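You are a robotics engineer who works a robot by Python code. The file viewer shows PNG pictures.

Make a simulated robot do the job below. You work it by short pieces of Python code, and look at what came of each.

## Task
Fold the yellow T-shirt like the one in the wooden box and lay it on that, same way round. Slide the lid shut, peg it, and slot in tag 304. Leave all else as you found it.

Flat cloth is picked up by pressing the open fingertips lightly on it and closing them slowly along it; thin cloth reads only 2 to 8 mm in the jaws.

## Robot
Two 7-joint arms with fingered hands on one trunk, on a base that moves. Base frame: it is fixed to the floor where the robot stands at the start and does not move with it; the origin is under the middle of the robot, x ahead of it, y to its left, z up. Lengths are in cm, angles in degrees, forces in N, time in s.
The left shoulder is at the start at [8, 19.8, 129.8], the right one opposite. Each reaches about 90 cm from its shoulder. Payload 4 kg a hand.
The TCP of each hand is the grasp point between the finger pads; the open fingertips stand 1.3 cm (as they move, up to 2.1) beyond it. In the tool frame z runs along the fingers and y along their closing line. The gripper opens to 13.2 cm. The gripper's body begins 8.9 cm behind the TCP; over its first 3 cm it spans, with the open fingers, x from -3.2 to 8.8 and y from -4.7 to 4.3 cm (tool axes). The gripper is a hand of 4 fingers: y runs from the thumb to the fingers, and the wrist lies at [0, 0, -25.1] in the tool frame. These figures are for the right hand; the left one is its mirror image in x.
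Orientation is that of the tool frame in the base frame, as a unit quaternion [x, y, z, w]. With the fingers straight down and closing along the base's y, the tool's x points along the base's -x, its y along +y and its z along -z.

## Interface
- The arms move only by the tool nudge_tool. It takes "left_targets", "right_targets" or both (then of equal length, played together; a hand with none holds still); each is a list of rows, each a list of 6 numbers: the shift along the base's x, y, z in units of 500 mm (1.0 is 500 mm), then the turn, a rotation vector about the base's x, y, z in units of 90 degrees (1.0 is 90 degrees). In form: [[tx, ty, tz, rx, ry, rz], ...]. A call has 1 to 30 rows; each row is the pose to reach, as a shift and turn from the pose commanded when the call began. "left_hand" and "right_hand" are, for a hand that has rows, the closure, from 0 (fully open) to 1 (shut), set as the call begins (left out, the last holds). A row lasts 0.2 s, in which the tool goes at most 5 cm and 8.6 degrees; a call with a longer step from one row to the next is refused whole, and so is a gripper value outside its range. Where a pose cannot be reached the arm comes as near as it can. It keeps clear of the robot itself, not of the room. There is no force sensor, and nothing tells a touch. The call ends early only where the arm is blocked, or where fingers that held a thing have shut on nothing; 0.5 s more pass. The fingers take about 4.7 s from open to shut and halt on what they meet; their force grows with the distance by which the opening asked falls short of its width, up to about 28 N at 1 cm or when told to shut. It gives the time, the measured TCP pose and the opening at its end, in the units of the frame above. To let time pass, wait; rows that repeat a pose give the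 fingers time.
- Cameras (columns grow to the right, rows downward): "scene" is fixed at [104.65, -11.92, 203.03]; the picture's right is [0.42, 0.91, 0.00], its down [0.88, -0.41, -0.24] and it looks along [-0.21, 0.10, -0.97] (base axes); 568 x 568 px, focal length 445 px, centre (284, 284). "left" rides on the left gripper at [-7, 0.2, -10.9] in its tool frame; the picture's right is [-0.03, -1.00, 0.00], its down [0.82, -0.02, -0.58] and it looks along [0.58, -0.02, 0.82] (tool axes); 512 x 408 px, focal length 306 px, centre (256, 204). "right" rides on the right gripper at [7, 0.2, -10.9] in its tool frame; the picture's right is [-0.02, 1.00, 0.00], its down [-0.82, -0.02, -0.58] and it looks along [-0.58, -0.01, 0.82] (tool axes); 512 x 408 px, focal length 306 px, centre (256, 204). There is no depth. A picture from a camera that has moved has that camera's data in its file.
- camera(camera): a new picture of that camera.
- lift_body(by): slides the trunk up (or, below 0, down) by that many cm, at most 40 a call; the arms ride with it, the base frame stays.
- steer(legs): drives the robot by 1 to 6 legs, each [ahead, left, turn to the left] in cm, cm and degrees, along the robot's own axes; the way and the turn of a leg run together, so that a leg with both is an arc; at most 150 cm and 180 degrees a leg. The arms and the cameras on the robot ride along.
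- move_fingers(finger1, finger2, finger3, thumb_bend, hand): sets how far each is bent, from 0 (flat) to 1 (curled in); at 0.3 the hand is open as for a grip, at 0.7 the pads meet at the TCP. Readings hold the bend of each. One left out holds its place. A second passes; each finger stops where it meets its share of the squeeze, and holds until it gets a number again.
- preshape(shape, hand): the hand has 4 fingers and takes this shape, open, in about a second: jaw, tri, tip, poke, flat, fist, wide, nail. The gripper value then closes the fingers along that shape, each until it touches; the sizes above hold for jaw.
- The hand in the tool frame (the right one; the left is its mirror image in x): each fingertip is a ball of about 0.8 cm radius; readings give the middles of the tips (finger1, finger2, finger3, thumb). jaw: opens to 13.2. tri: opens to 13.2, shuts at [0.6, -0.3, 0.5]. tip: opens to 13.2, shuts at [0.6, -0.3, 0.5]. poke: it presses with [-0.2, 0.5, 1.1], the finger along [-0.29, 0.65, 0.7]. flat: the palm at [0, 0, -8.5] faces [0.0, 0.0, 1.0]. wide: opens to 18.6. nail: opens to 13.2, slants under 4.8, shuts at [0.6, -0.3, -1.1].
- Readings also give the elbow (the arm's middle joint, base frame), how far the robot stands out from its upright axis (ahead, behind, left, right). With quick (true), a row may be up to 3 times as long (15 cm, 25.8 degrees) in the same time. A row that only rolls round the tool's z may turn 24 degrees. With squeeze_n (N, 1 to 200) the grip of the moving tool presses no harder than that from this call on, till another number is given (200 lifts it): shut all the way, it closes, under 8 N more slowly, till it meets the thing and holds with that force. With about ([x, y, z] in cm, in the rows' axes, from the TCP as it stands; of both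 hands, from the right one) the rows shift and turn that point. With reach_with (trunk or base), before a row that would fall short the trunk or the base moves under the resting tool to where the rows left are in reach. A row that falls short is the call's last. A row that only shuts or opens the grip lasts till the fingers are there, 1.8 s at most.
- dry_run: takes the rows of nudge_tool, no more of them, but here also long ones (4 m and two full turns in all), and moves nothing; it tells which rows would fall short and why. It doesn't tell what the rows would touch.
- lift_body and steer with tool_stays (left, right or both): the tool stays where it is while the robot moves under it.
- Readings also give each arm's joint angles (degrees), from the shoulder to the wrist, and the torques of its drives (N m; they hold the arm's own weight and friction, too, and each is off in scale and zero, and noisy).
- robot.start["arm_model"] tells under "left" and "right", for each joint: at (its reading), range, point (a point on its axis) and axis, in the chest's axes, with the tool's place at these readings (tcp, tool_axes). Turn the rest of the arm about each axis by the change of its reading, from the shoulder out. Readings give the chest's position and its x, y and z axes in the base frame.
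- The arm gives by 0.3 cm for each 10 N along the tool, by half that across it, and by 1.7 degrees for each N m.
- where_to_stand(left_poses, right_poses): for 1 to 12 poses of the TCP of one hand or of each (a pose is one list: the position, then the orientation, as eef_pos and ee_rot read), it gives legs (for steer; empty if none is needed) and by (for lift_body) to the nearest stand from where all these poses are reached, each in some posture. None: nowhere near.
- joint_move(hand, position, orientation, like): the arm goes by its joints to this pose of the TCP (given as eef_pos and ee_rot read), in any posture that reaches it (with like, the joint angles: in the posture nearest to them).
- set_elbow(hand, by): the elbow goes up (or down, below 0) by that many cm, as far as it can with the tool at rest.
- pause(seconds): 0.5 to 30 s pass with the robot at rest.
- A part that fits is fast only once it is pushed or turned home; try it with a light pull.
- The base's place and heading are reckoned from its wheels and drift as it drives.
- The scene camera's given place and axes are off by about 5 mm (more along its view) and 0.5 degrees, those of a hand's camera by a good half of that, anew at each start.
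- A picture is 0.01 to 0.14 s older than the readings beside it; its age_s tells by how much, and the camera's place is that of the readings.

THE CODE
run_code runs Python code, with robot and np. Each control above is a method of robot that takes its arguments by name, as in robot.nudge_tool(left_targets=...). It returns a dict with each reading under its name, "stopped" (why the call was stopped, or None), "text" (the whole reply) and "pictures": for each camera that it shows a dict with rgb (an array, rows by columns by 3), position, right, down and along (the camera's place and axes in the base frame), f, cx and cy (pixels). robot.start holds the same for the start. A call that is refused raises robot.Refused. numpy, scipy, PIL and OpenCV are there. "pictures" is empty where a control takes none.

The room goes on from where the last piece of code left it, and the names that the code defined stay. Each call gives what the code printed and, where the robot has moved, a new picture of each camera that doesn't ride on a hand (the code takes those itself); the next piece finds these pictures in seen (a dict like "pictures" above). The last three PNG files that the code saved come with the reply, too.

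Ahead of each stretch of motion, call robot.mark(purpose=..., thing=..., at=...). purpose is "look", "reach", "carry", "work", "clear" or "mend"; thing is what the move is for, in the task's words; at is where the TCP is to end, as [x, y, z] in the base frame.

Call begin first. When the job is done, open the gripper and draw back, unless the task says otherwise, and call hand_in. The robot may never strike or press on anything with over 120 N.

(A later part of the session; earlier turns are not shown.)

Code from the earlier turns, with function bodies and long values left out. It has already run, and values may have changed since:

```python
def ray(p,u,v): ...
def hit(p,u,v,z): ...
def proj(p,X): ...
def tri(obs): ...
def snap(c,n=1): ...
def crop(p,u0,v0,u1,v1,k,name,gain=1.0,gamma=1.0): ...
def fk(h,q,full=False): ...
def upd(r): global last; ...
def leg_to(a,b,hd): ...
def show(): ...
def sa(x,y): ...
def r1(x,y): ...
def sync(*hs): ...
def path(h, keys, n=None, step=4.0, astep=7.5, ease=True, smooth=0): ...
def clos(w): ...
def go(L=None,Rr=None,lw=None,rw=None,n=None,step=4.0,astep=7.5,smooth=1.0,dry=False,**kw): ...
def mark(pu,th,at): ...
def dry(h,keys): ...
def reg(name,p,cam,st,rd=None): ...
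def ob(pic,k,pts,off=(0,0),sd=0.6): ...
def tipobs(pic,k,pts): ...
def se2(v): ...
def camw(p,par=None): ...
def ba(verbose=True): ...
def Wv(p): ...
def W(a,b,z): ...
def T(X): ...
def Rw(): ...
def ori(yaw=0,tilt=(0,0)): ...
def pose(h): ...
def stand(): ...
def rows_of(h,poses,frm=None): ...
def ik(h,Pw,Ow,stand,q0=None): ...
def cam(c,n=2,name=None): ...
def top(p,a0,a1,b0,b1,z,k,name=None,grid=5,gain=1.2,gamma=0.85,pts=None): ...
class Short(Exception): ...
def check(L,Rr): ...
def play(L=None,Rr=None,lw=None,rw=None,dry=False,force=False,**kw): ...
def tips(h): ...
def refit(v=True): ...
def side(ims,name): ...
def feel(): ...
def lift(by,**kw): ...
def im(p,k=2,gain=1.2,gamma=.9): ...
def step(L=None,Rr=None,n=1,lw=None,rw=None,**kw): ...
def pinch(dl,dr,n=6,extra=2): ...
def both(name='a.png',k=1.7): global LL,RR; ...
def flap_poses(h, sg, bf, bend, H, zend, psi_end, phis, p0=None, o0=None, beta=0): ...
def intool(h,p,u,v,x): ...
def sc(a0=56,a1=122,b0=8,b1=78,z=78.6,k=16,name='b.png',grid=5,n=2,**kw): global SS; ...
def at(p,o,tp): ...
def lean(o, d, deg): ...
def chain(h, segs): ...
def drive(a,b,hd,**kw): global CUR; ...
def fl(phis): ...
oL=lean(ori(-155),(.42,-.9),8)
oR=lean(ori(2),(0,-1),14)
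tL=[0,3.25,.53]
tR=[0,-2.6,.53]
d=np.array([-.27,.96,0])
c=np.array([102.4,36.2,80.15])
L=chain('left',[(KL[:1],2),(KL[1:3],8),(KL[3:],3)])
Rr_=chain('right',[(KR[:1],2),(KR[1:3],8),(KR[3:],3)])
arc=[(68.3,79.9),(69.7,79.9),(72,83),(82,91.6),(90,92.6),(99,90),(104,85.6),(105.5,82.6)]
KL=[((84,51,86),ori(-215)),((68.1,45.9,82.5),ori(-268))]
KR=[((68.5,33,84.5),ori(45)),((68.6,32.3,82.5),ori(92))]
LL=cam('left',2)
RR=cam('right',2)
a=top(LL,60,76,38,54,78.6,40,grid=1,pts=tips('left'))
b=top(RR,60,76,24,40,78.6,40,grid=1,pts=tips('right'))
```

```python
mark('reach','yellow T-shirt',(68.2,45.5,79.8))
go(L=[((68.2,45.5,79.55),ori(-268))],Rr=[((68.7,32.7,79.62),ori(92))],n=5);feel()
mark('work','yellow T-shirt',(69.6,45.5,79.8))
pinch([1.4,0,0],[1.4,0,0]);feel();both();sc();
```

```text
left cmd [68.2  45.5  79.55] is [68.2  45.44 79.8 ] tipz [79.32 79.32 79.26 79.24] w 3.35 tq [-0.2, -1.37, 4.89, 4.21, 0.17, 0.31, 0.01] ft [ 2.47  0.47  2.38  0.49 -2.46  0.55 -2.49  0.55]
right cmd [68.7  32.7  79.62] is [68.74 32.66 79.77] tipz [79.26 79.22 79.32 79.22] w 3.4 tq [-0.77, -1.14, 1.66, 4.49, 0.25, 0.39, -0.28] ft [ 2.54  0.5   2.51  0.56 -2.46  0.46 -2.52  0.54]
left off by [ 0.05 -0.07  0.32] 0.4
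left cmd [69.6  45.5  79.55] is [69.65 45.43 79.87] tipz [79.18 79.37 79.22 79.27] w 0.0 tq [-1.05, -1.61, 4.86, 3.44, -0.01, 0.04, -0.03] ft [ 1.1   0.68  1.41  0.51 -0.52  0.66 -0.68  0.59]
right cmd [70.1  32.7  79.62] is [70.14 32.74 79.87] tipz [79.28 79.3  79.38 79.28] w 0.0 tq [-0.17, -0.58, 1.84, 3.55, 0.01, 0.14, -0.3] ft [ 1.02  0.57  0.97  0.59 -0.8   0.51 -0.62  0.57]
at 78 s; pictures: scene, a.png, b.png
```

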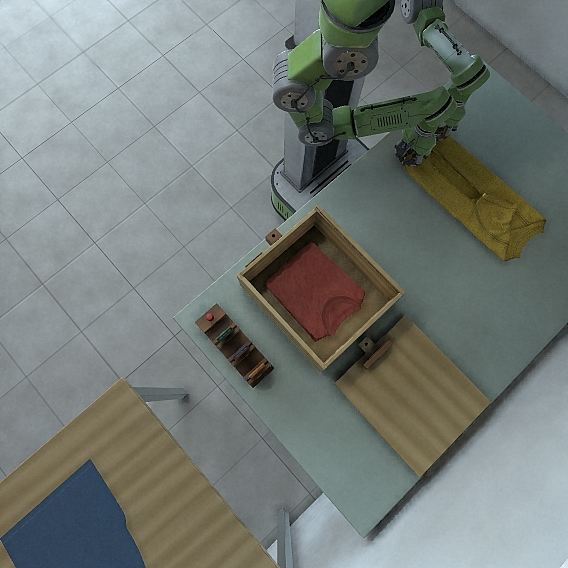

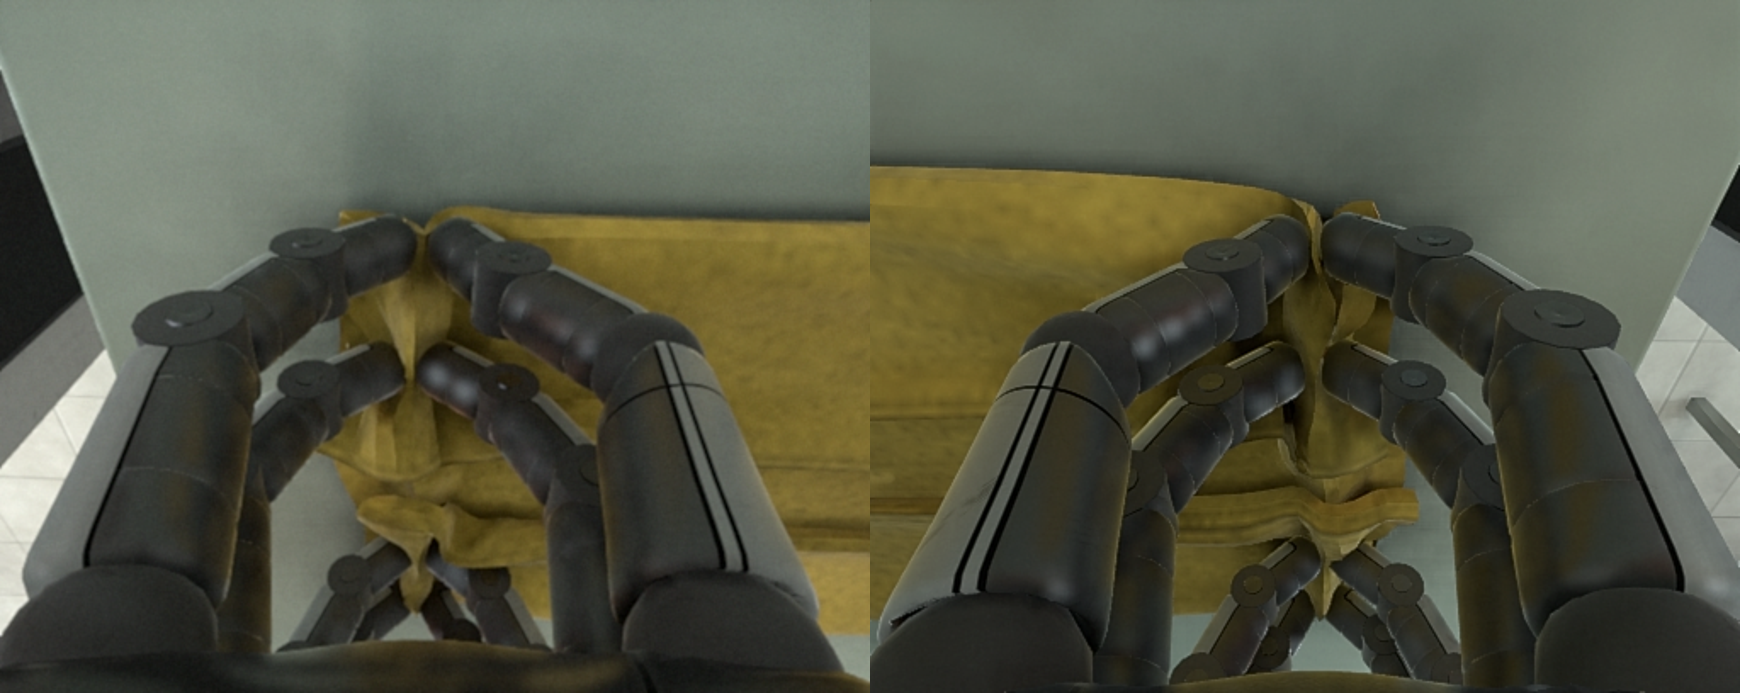

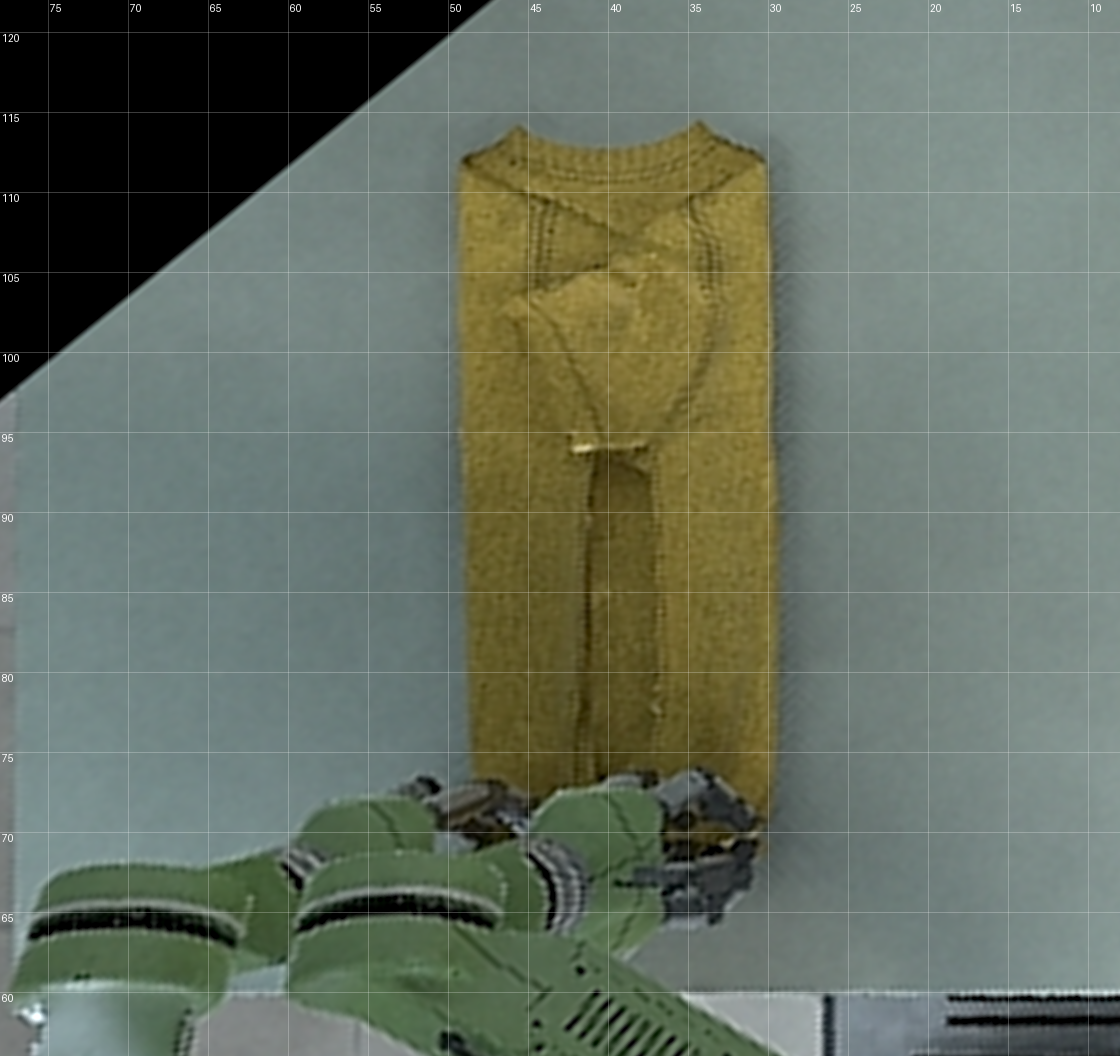

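```python
def pair(pts,sp=6.4):
    # pts: (a, b centre, z, yaw of the pair, lean toward the robot)
    L=[];Q=[]
    for a,b,z,y,l in pts:
        e=np.array([-np.sin(np.radians(y)),np.cos(np.radians(y)),0])*sp;c=np.array([a,b,z]);dd=(-np.cos(np.radians(y)),-np.sin(np.radians(y)))
        L.append((c+e,lean(ori(-270+y),dd,l)));Q.append((c-e,lean(ori(90+y),dd,l)))
    return L,Q
KL,KR=pair([(70.6,39.1,81.3,2.2,0),(73,39.15,84,2,0),(81,39.3,90.8,1.3,0)])
mark('work','yellow T-shirt',KL[-1][0])
go(L=KL,Rr=KR,step=2.2,smooth=.7);both();sc();
```

```text
at 82 s; pictures: scene, a.png, b.png
```

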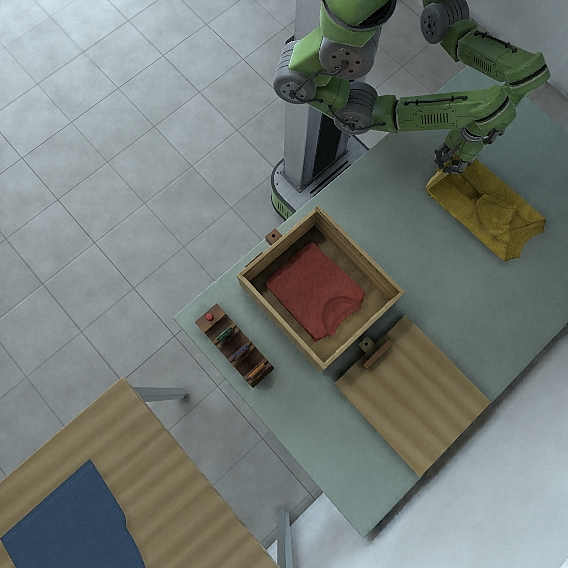

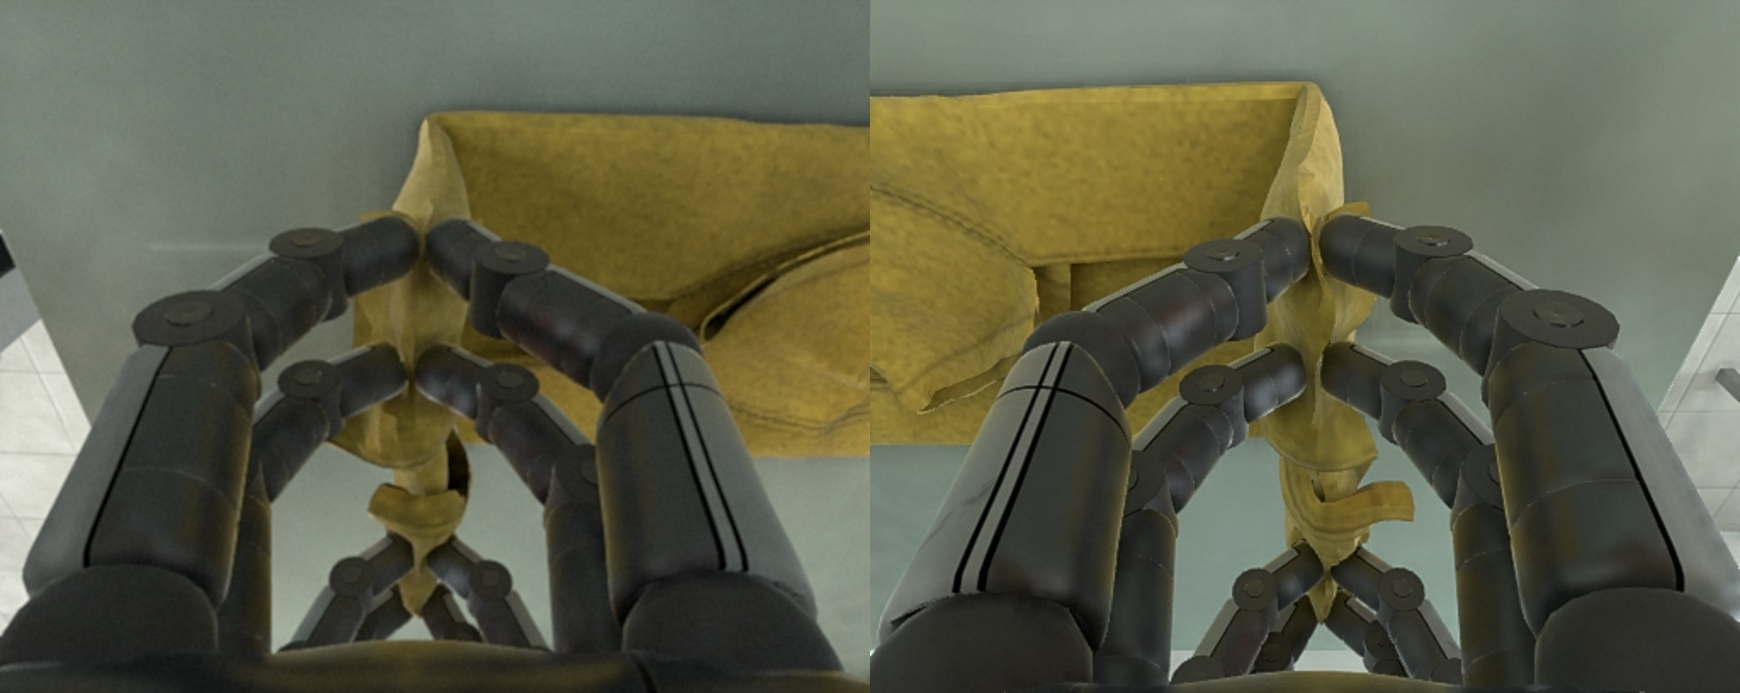

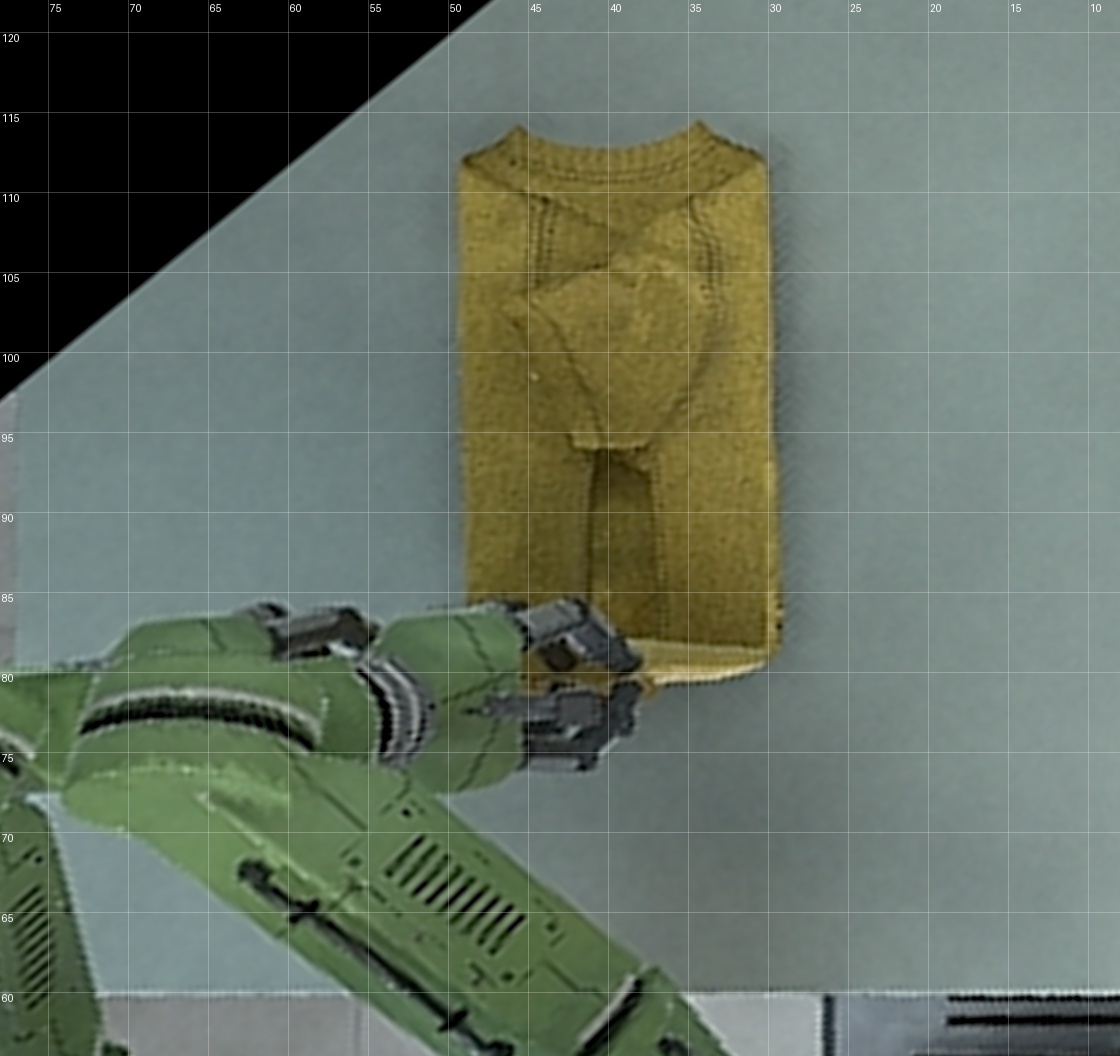

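```python
KL,KR=pair([(87.5,39.4,96.3,.8,-5),(93,39.5,96.0,.5,-8),(98.5,39.55,93.2,0,-8),(102.8,39.6,88.8,-.3,-5),(104.6,39.65,85,-.5,0),(105,39.7,83,-.6,0)])
mark('work','yellow T-shirt',KL[-1][0])
go(L=KL,Rr=KR,step=2.5,smooth=.7);show();both();sc();
a=top(LL,84,118,30,56,79,28,grid=2,pts=tips('left'));b=top(RR,84,118,22,48,79,28,grid=2,pts=tips('right'));side([a,b],'c.png')
```

```text
Traceback (most recent call last):
  File "code40", line 4, in <module>
    go(L=KL,Rr=KR,step=2.5,smooth=.7);show();both();sc();
    ~~^^^^^^^^^^^^^^^^^^^^^^^^^^^^^^^
  File "code8", line 48, in go
    return play(None if L is None else path('left',L,n,step,astep,smooth=smooth),None if Rr is None else path('right',Rr,n,step,astep,smooth=smooth),lw,rw,dry,**kw)
  File "code12", line 59, in play
    if not ok and not force: raise Short('dry run: '+t)
                             ^^^^^^^^^^^^^^^^^^^^^^^^^^
Short: dry run: left hand would fall short: row 2, 3, 4, 5, 6, 7, 8, 9 (row 2: joint 3, 6 at its end (1 is at the shoulder); short by 0.6 cm and 1.0 degrees; another posture of the arm reaches the last pose; with reach_with the robot looks for a place from which the rows are in reach) | right hand would fall short: row 3, 4, 5, 6 (row 3: joint 3, 6 at its end (1 is at the shoulder); short by 0.9 cm and 1.0 degrees; another posture of the arm reaches the last pose; with reach_with the robot looks for a place from which the rows are in reach)
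at 82 s; pictures: scene
```

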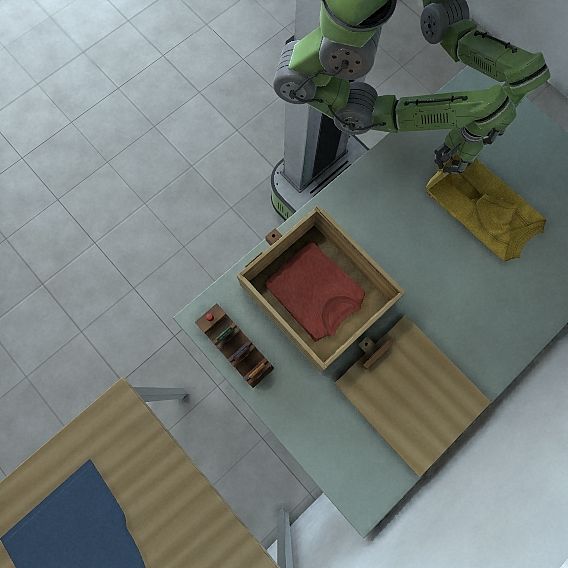

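```python
KL,KR=pair([(87.3,39.4,96.0,.8,13),(93,39.5,95.8,.5,10),(98.5,39.55,93.0,0,5),(102.8,39.6,88.8,-.3,0),(104.6,39.65,85,-.5,0),(105,39.7,83,-.6,0)])
mark('work','yellow T-shirt',KL[-1][0])
go(L=KL,Rr=KR,step=2.5,astep=5,smooth=.7);show();both();sc();
a=top(LL,84,118,30,56,79,28,grid=2,pts=tips('left'));b=top(RR,84,118,22,48,79,28,grid=2,pts=tips('right'));side([a,b],'c.png')
```

```text
t 86.0 stand [ 44.96  33.46   0.34 126.65]
left [105.08  46.07  83.01] w 0.0 q [-8.5, 21.8, 31.3, 51.9, 48.6, -132.2, -123.8] bend [0.69, 0.68, 0.72, 0.7]
right [104.91  33.31  82.89] w 0.0 q [-20.2, 28.3, 30.9, 41.0, 43.5, -124.5, -115.7] bend [0.69, 0.69, 0.7, 0.7]
at 87 s; pictures: scene, a.png, b.png, c.png
```

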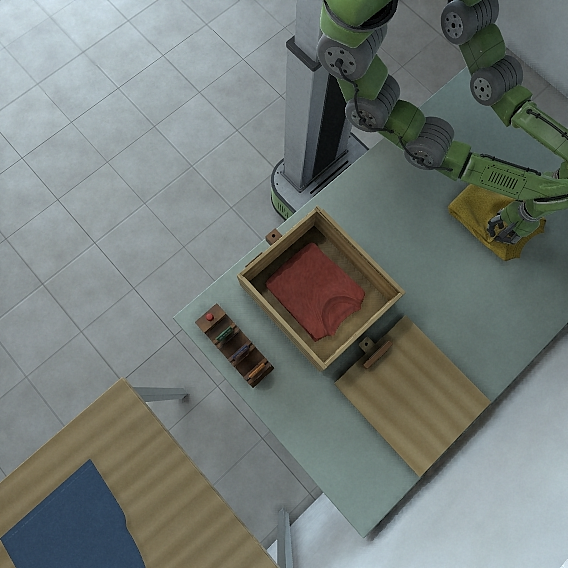

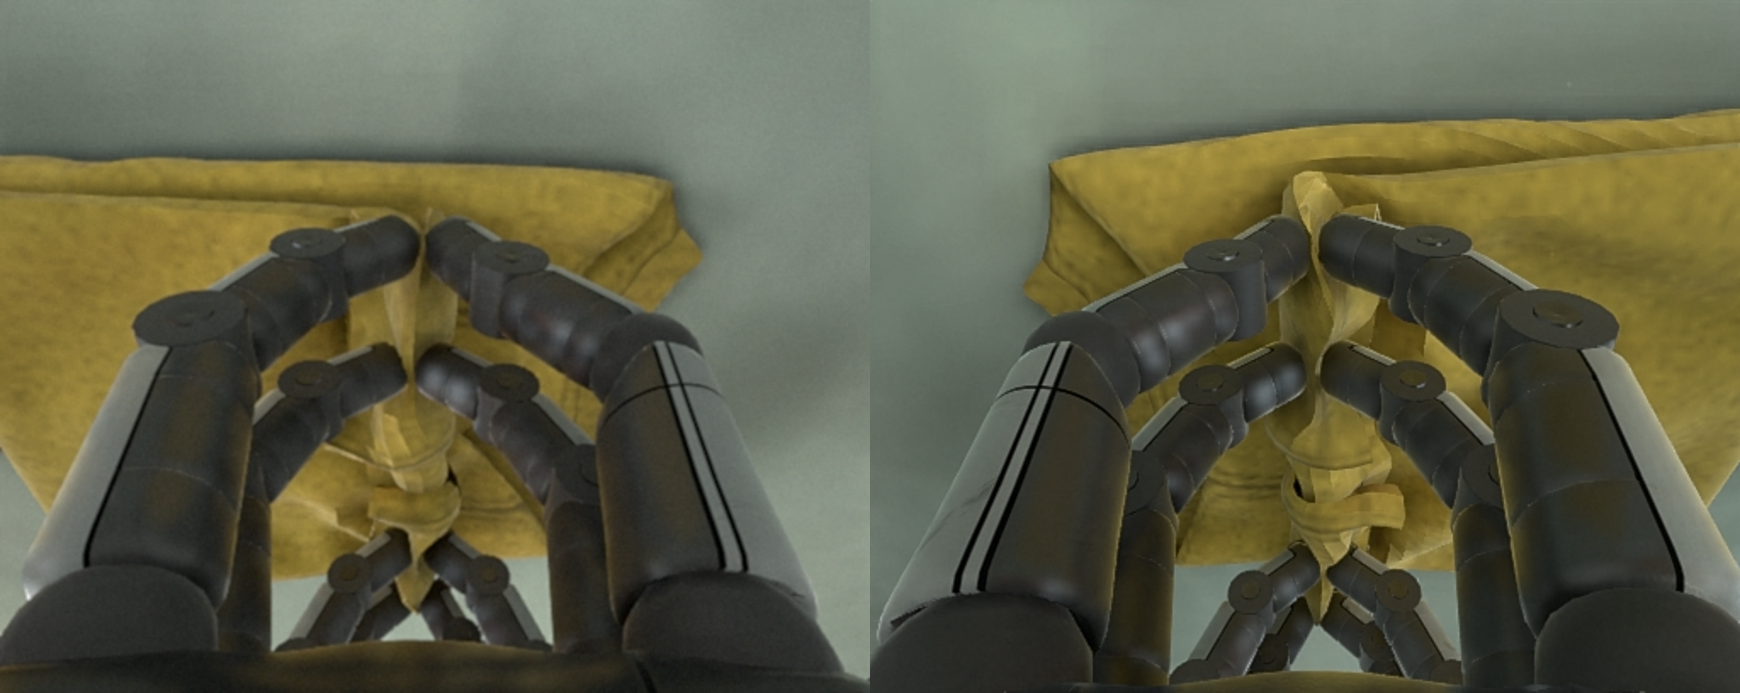

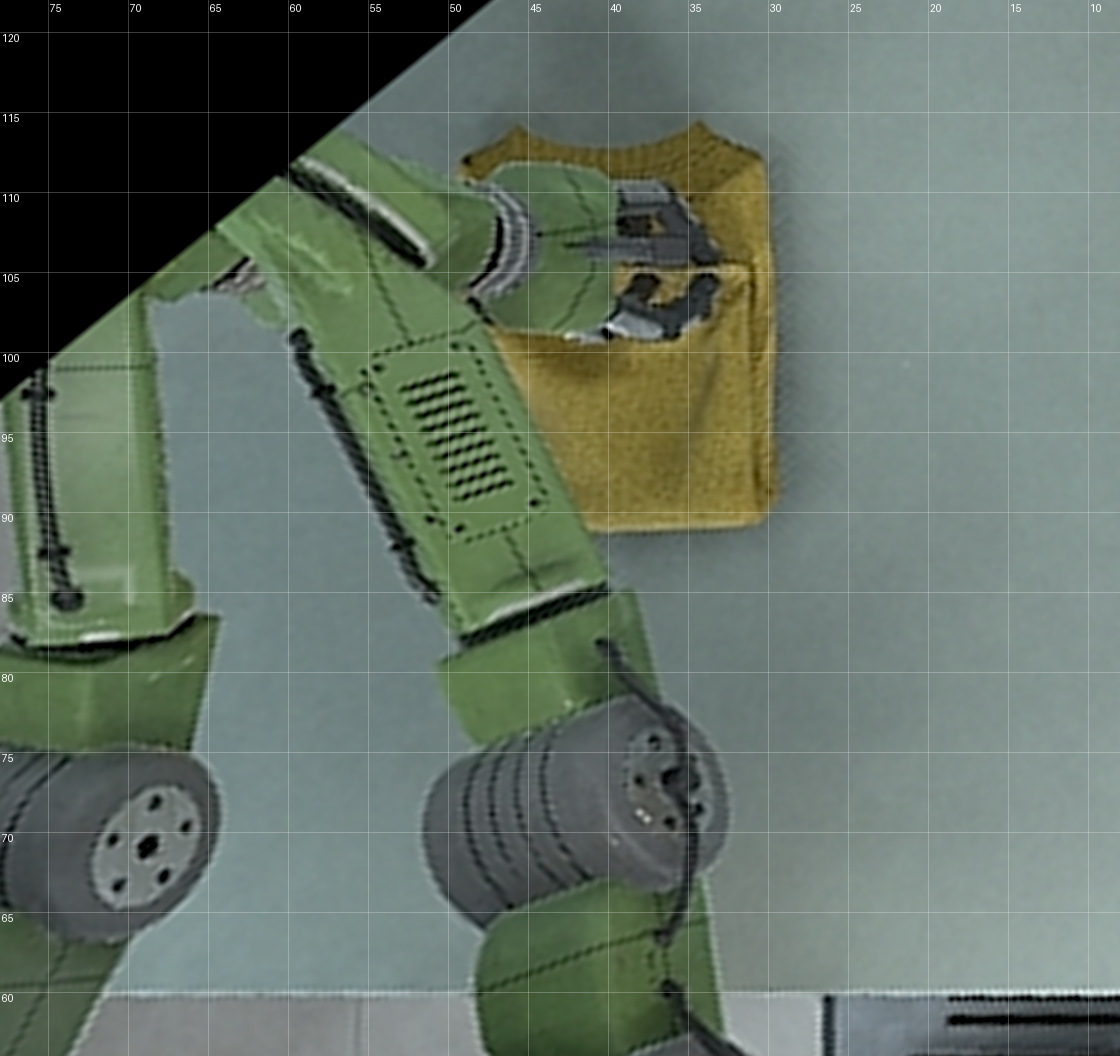

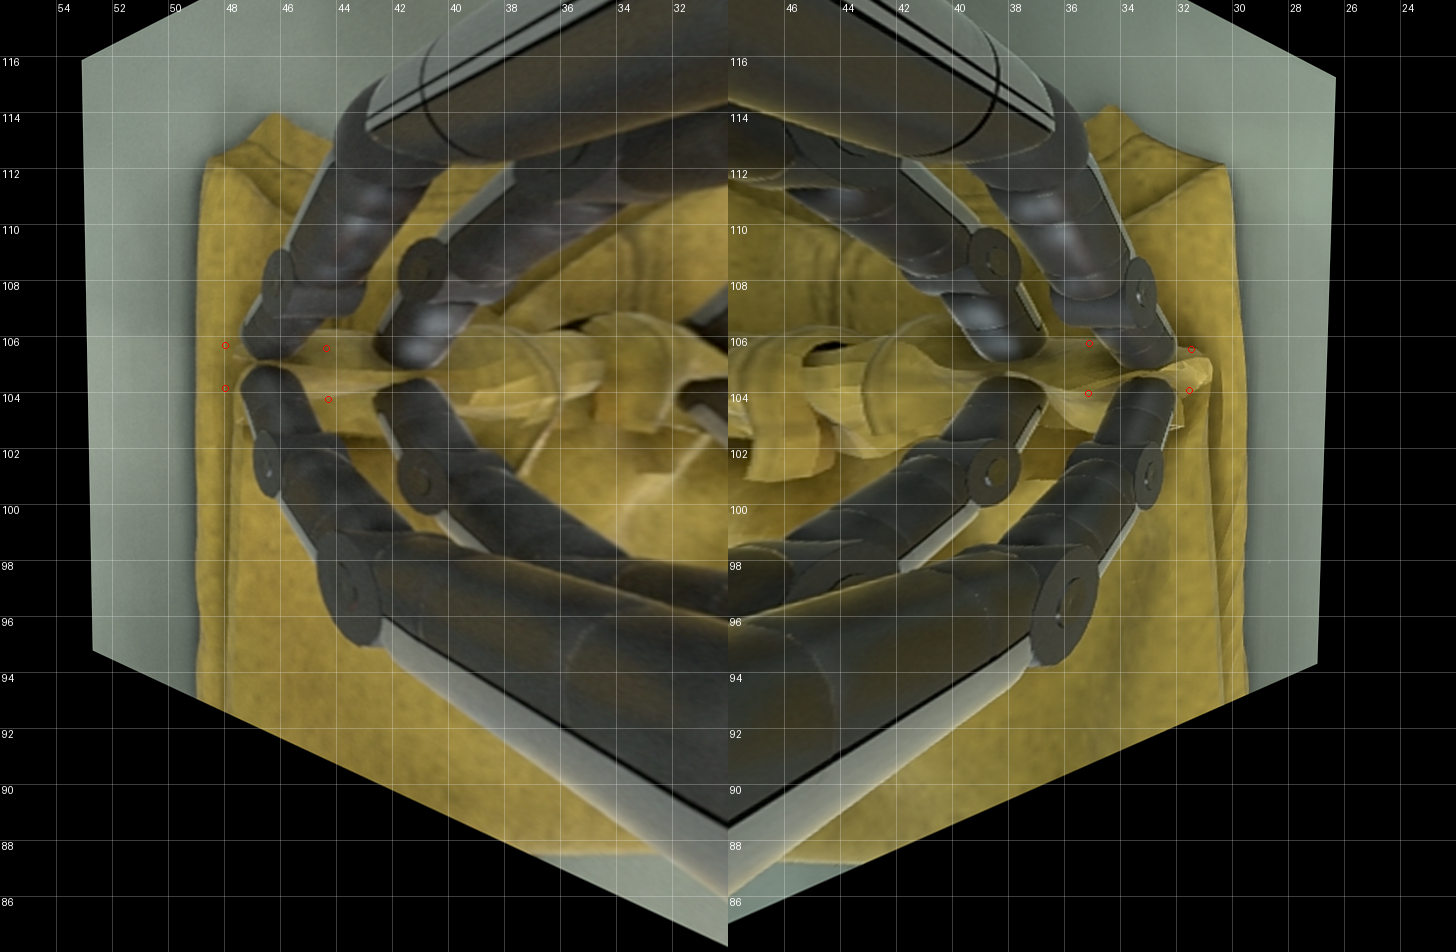

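```python
KL,KR=pair([(105.3,39.7,82.6,-.6,9)])
mark('clear','yellow T-shirt',KL[-1][0])
go(L=KL,Rr=KR,n=8,lw=5.2,rw=5.2);both();sc();print(tips('left'),tips('right'))
a=top(LL,94,118,30,56,81,28,grid=2,pts=tips('left'));b=top(RR,94,118,22,48,81,28,grid=2,pts=tips('right'));side([a,b],'c.png')
```

```text
[[102.04  47.84  81.6 ]
 [101.99  44.38  81.67]
 [108.77  44.14  82.7 ]
 [108.75  47.9   82.68]] [[101.93  31.45  81.59]
 [101.94  35.15  81.49]
 [108.68  35.02  82.56]
 [108.76  31.45  82.41]]
at 89 s; pictures: scene, a.png, b.png, c.png
```

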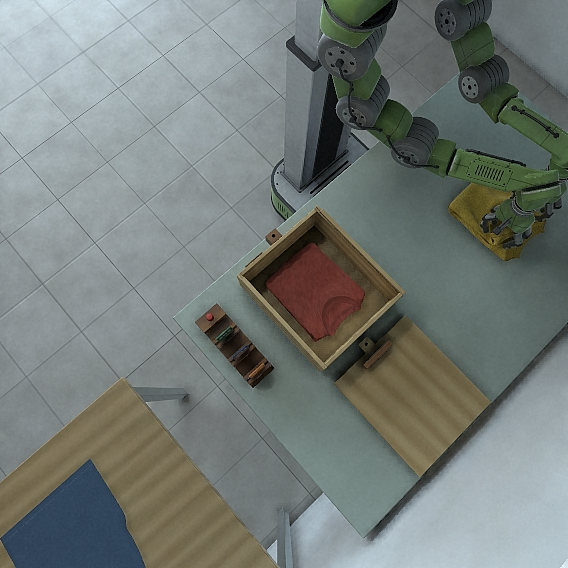

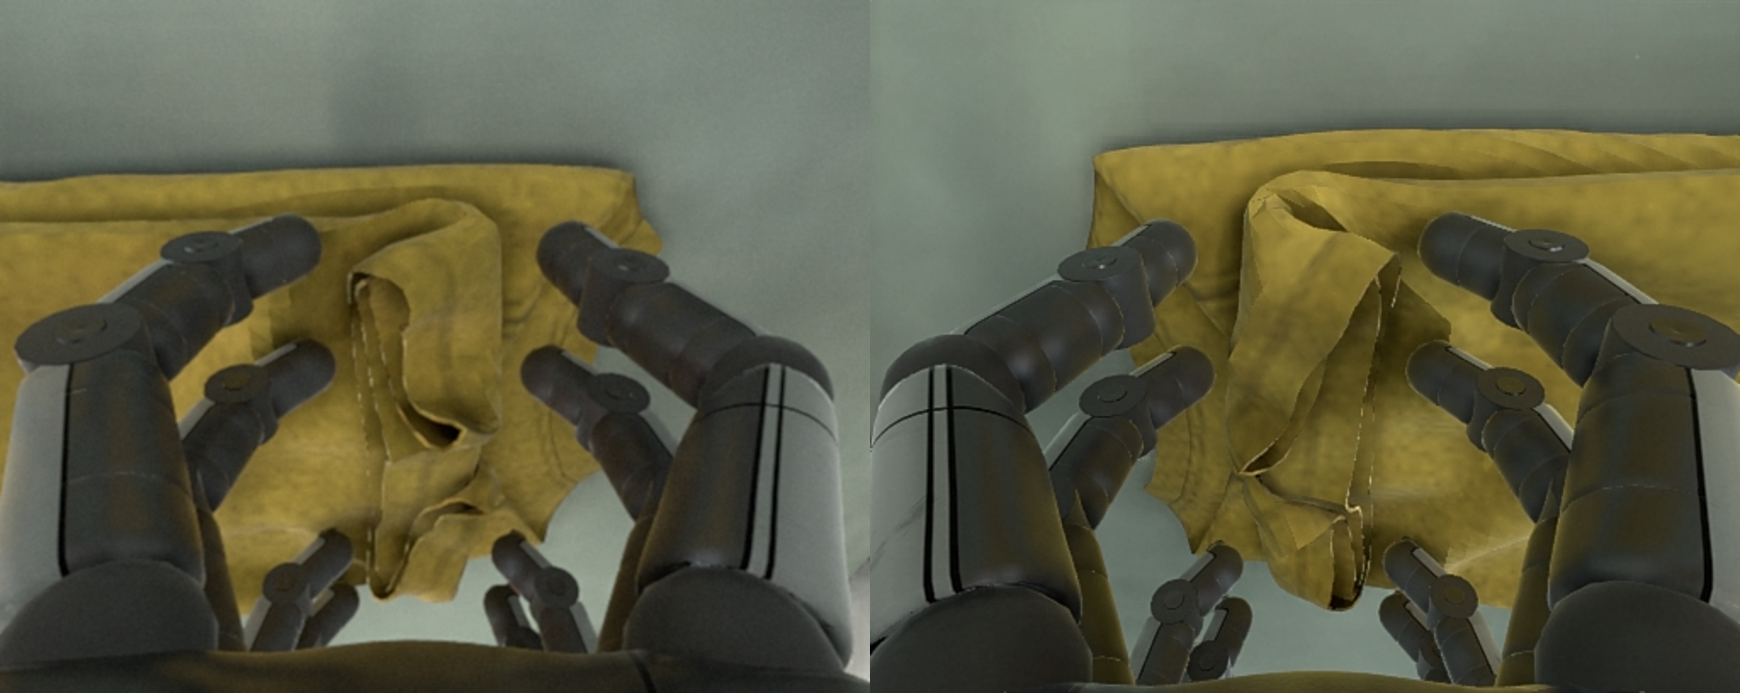

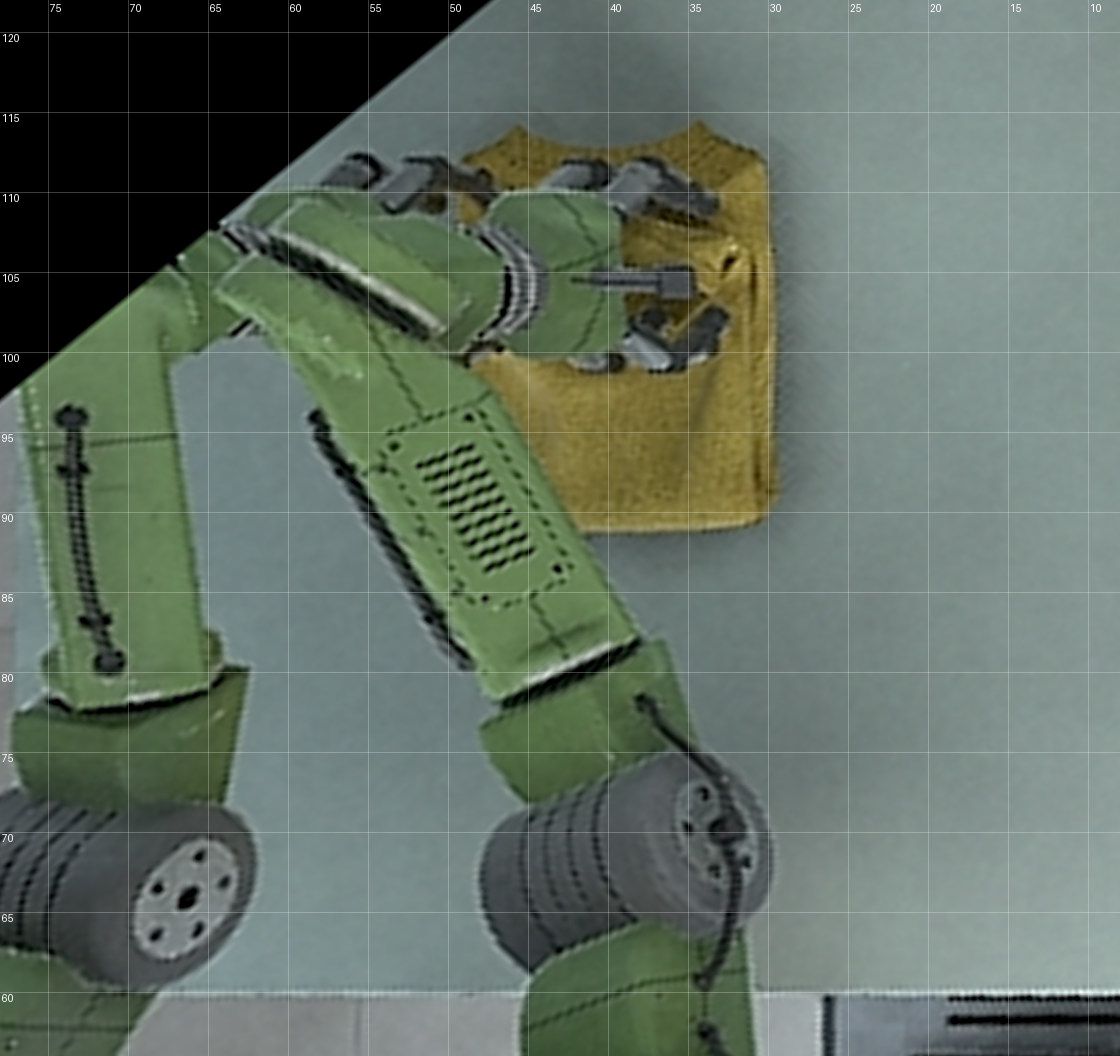

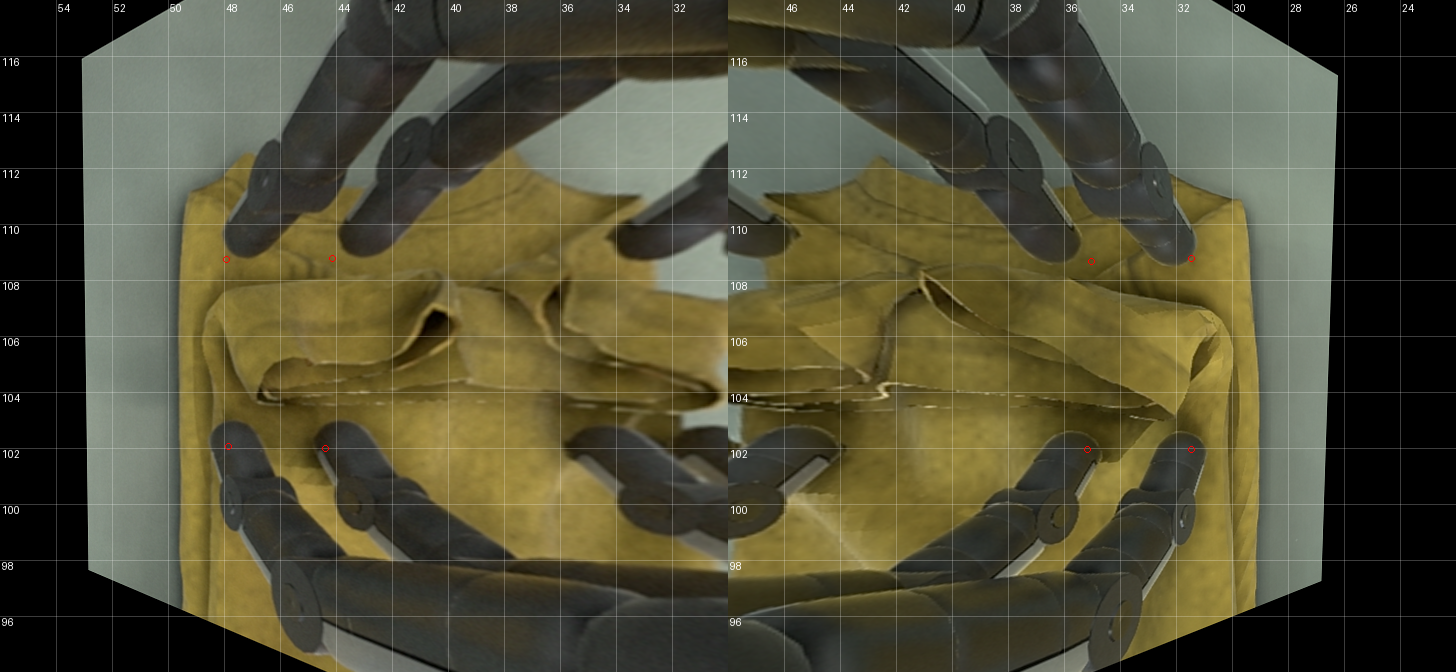

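```python
KL,KR=pair([(105.5,39.7,82.35,-.6,12),(109.5,39.7,82.2,-.6,14),(113.3,39.7,82.3,-.6,16),(113,39.7,86,-.6,16)])
L=chain('left',[(KL[:1],2),(KL[1:3],9),(KL[3:],3)]);Rr_=chain('right',[(KR[:1],2),(KR[1:3],9),(KR[3:],3)])
mark('work','yellow T-shirt',KL[-1][0])
play(L,Rr_);show();both();sc();
```

```text
t 92.1 stand [ 44.96  33.46   0.34 126.65]
left [113.06  46.05  86.05] w 5.22 q [-8.4, 27.2, 25.8, 55.0, 34.6, -112.3, -136.1] bend [0.54, 0.54, 0.54, 0.54]
right [112.95  33.27  85.93] w 5.22 q [-19.8, 32.8, 25.9, 44.3, 28.3, -106.3, -126.3] bend [0.54, 0.54, 0.54, 0.54]
at 92 s; pictures: scene, a.png, b.png
```

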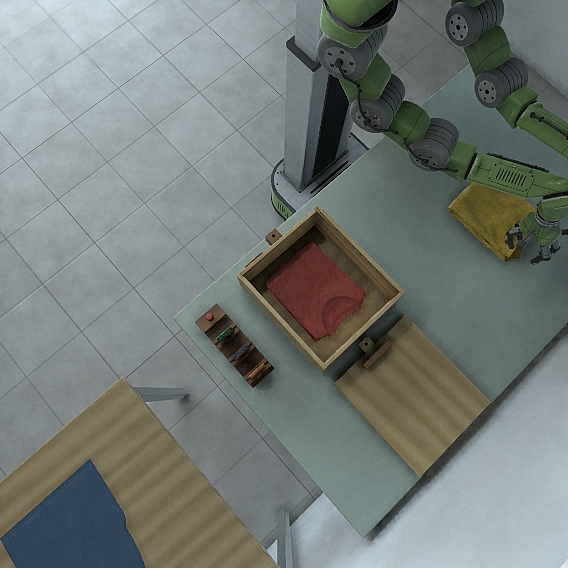

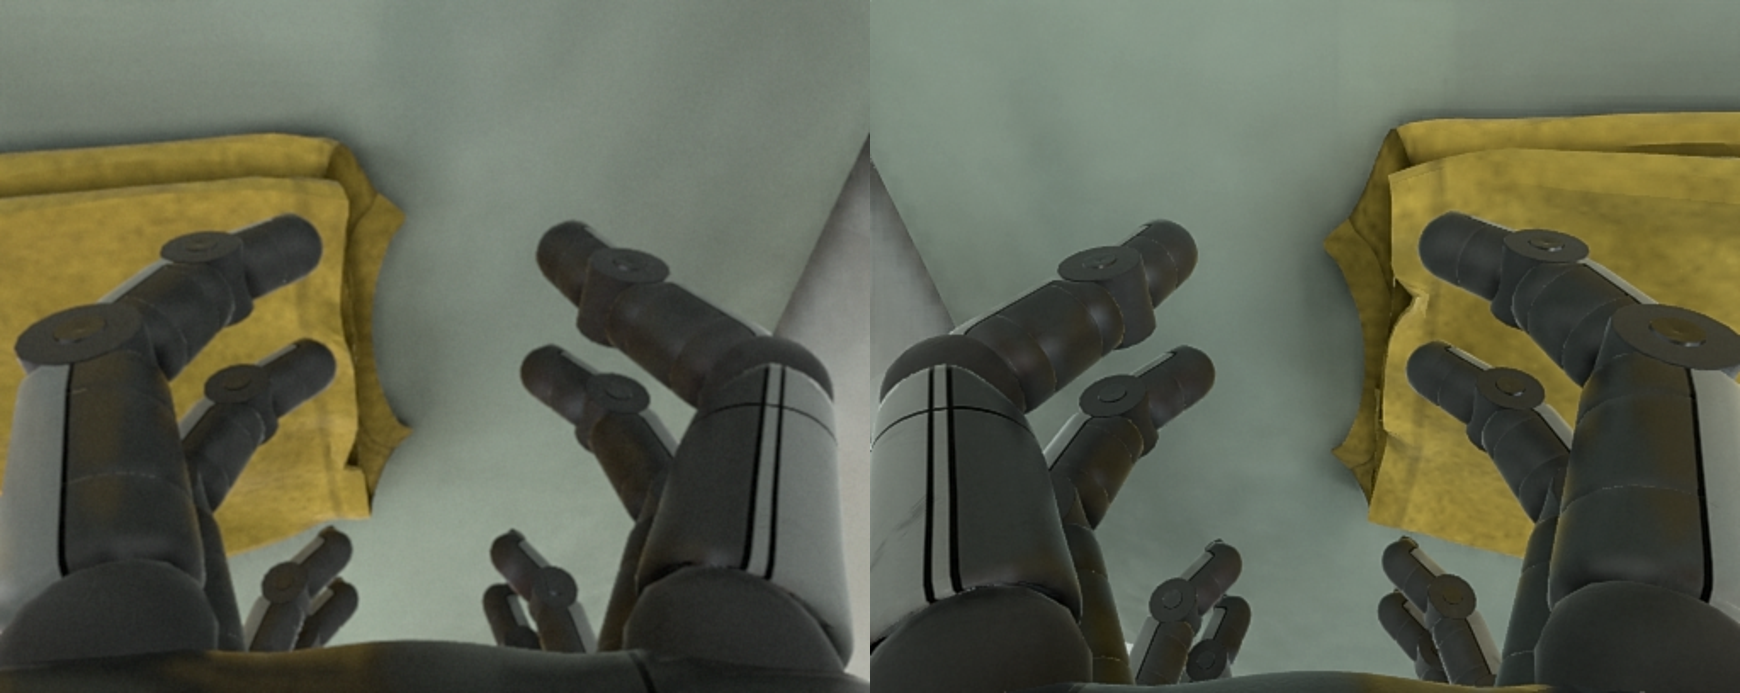

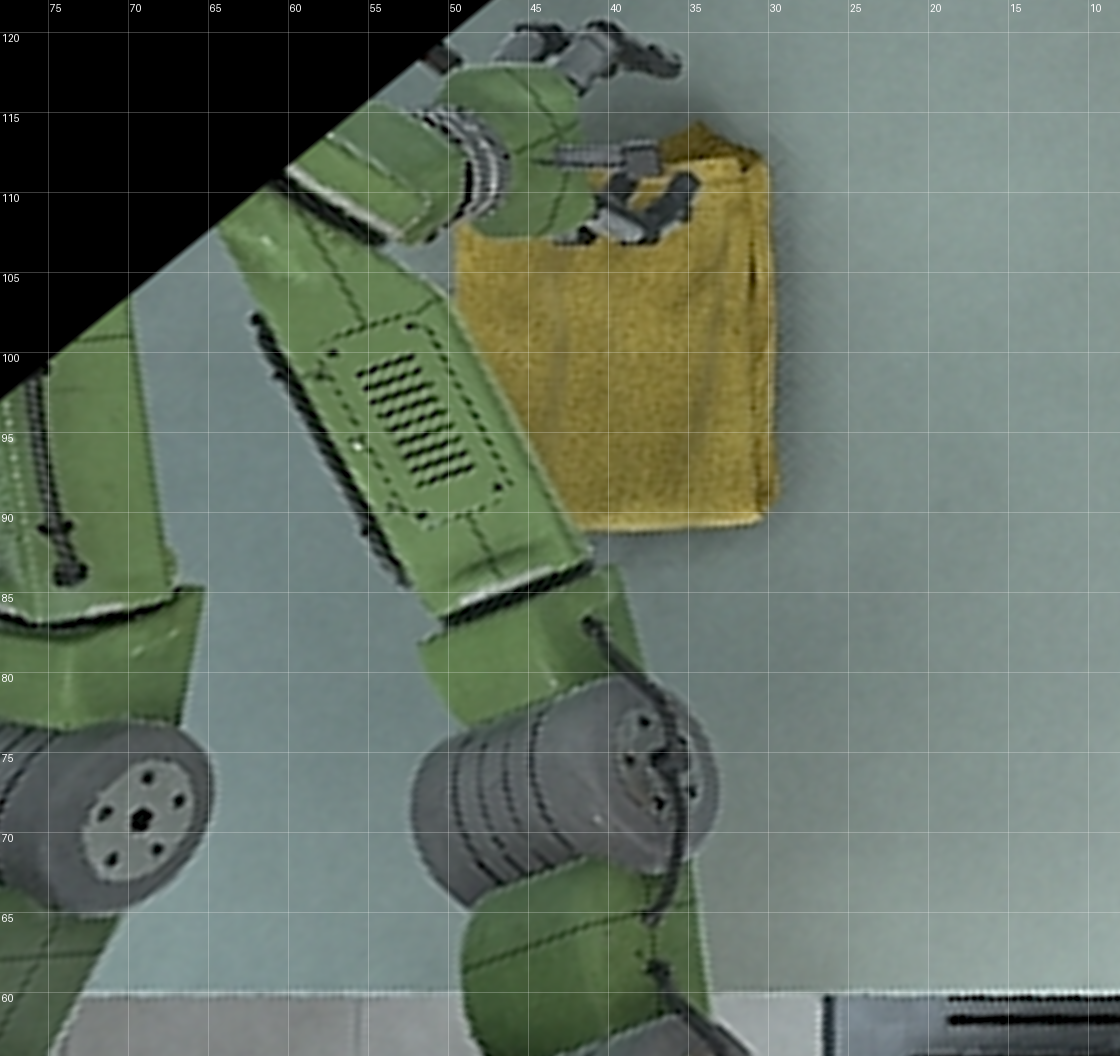

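```python
KL=[((104,45,87),ori(-230)),((96.7,39.5,85),ori(-172)),((96.6,39.5,83.5),ori(-168))]
KR=[((100,20,88),lean(ori(90),(-1,0),14)),((76,12,89),lean(ori(90),(-1,0),25))]
go(L=KL,Rr=KR,dry=True)
spin=[((96.6,39.5,80),ori(-168)),((92,37,80),ori(-228)),((87,33.5,80),ori(-288)),((82,31,80),ori(-348)),((71.5,31,80),ori(-348))]
go(L=KL+spin,Rr=KR+[KR[-1]]*1,dry=True)
mark('reach','yellow T-shirt',KL[-1][0])
go(L=KL,Rr=KR,lw=12.4,rw=9,smooth=2);show();LL=cam('left',2);sc()
top(LL,84,118,24,56,80,28,'c.png',grid=2,pts=tips('left'))
go(L=spin,dry=True)
```

```text
18 rows: right hand would fall short: row 16, 17, 18 (row 16: the arm would meet the robot's body; short by 1.3 cm and 1.0 degrees; no clear posture reaches the last pose from here; it does with the base -7.1 cm ahead and 7.1 to the left; it does with the tool turned by [-6.0, -13.0, -5.0] degrees about the base axes; with reach_with the robot looks for a place from which the rows are in reach)
49 rows: right hand would fall short: row 27, 28, 29, 30 (row 27: the arm would meet the robot's body; short by 1.7 cm and 0.0 degrees; no clear posture reaches the last pose from here; it does with the base -7.1 cm ahead and 7.1 to the left; it does with the tool turned by [-6.0, -13.0, -5.0] degrees about the base axes; with reach_with the robot looks for a place from which the rows are in reach)
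Traceback (most recent call last):
  File "code44", line 8, in <module>
    go(L=KL,Rr=KR,lw=12.4,rw=9,smooth=2);show();LL=cam('left',2);sc()
    ~~^^^^^^^^^^^^^^^^^^^^^^^^^^^^^^^^^^
  File "code8", line 48, in go
    return play(None if L is None else path('left',L,n,step,astep,smooth=smooth),None if Rr is None else path('right',Rr,n,step,astep,smooth=smooth),lw,rw,dry,**kw)
  File "code12", line 59, in play
    if not ok and not force: raise Short('dry run: '+t)
                             ^^^^^^^^^^^^^^^^^^^^^^^^^^
Short: dry run: right hand would fall short: row 16, 17, 18 (row 16: the arm would meet the robot's body; short by 1.3 cm and 1.0 degrees; no clear posture reaches the last pose from here; it does with the base -7.1 cm ahead and 7.1 to the left; it does with the tool turned by [-6.0, -13.0, -5.0] degrees about the base axes; with reach_with the robot looks for a place from which the rows are in reach)
at 92 s; pictures: scene
```

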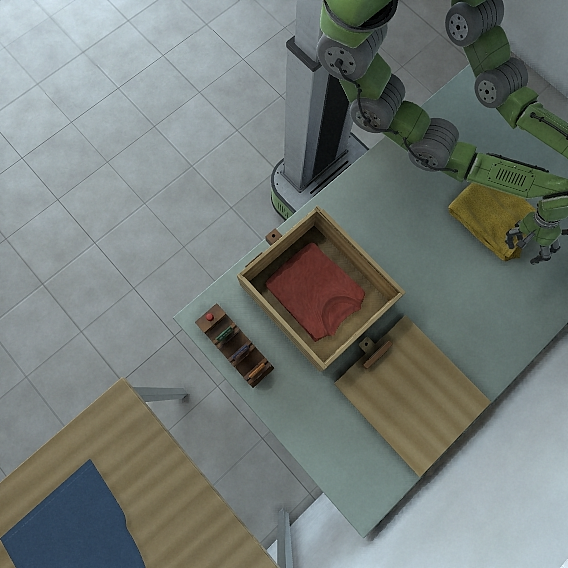

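```python
KR=[((100,20,88),lean(ori(90),(-1,0),14)),((86,13,88),lean(ori(90),(-1,0),20))]
mark('reach','yellow T-shirt',KL[-1][0])
go(L=KL,Rr=KR,lw=12.4,rw=9,smooth=2);show();LL=cam('left',2);sc()
top(LL,84,118,24,56,80,28,'c.png',grid=2,pts=tips('left'))
go(L=spin,dry=True)
```

```text
t 96.3 stand [ 44.96  33.46   0.34 126.34]
left [96.58 39.45 83.55] w 12.3 q [-18.3, -3.6, 64.0, 44.5, 48.8, -132.7, -11.4] bend [0.33, 0.32, 0.32, 0.33]
right [86.01 12.91 87.96] w 8.9 q [3.1, -39.6, 53.1, 109.9, 48.2, -130.1, -135.4] bend [0.43, 0.43, 0.43, 0.44]
33 rows: every row is in reach
at 96 s; pictures: scene, b.png, c.png
```

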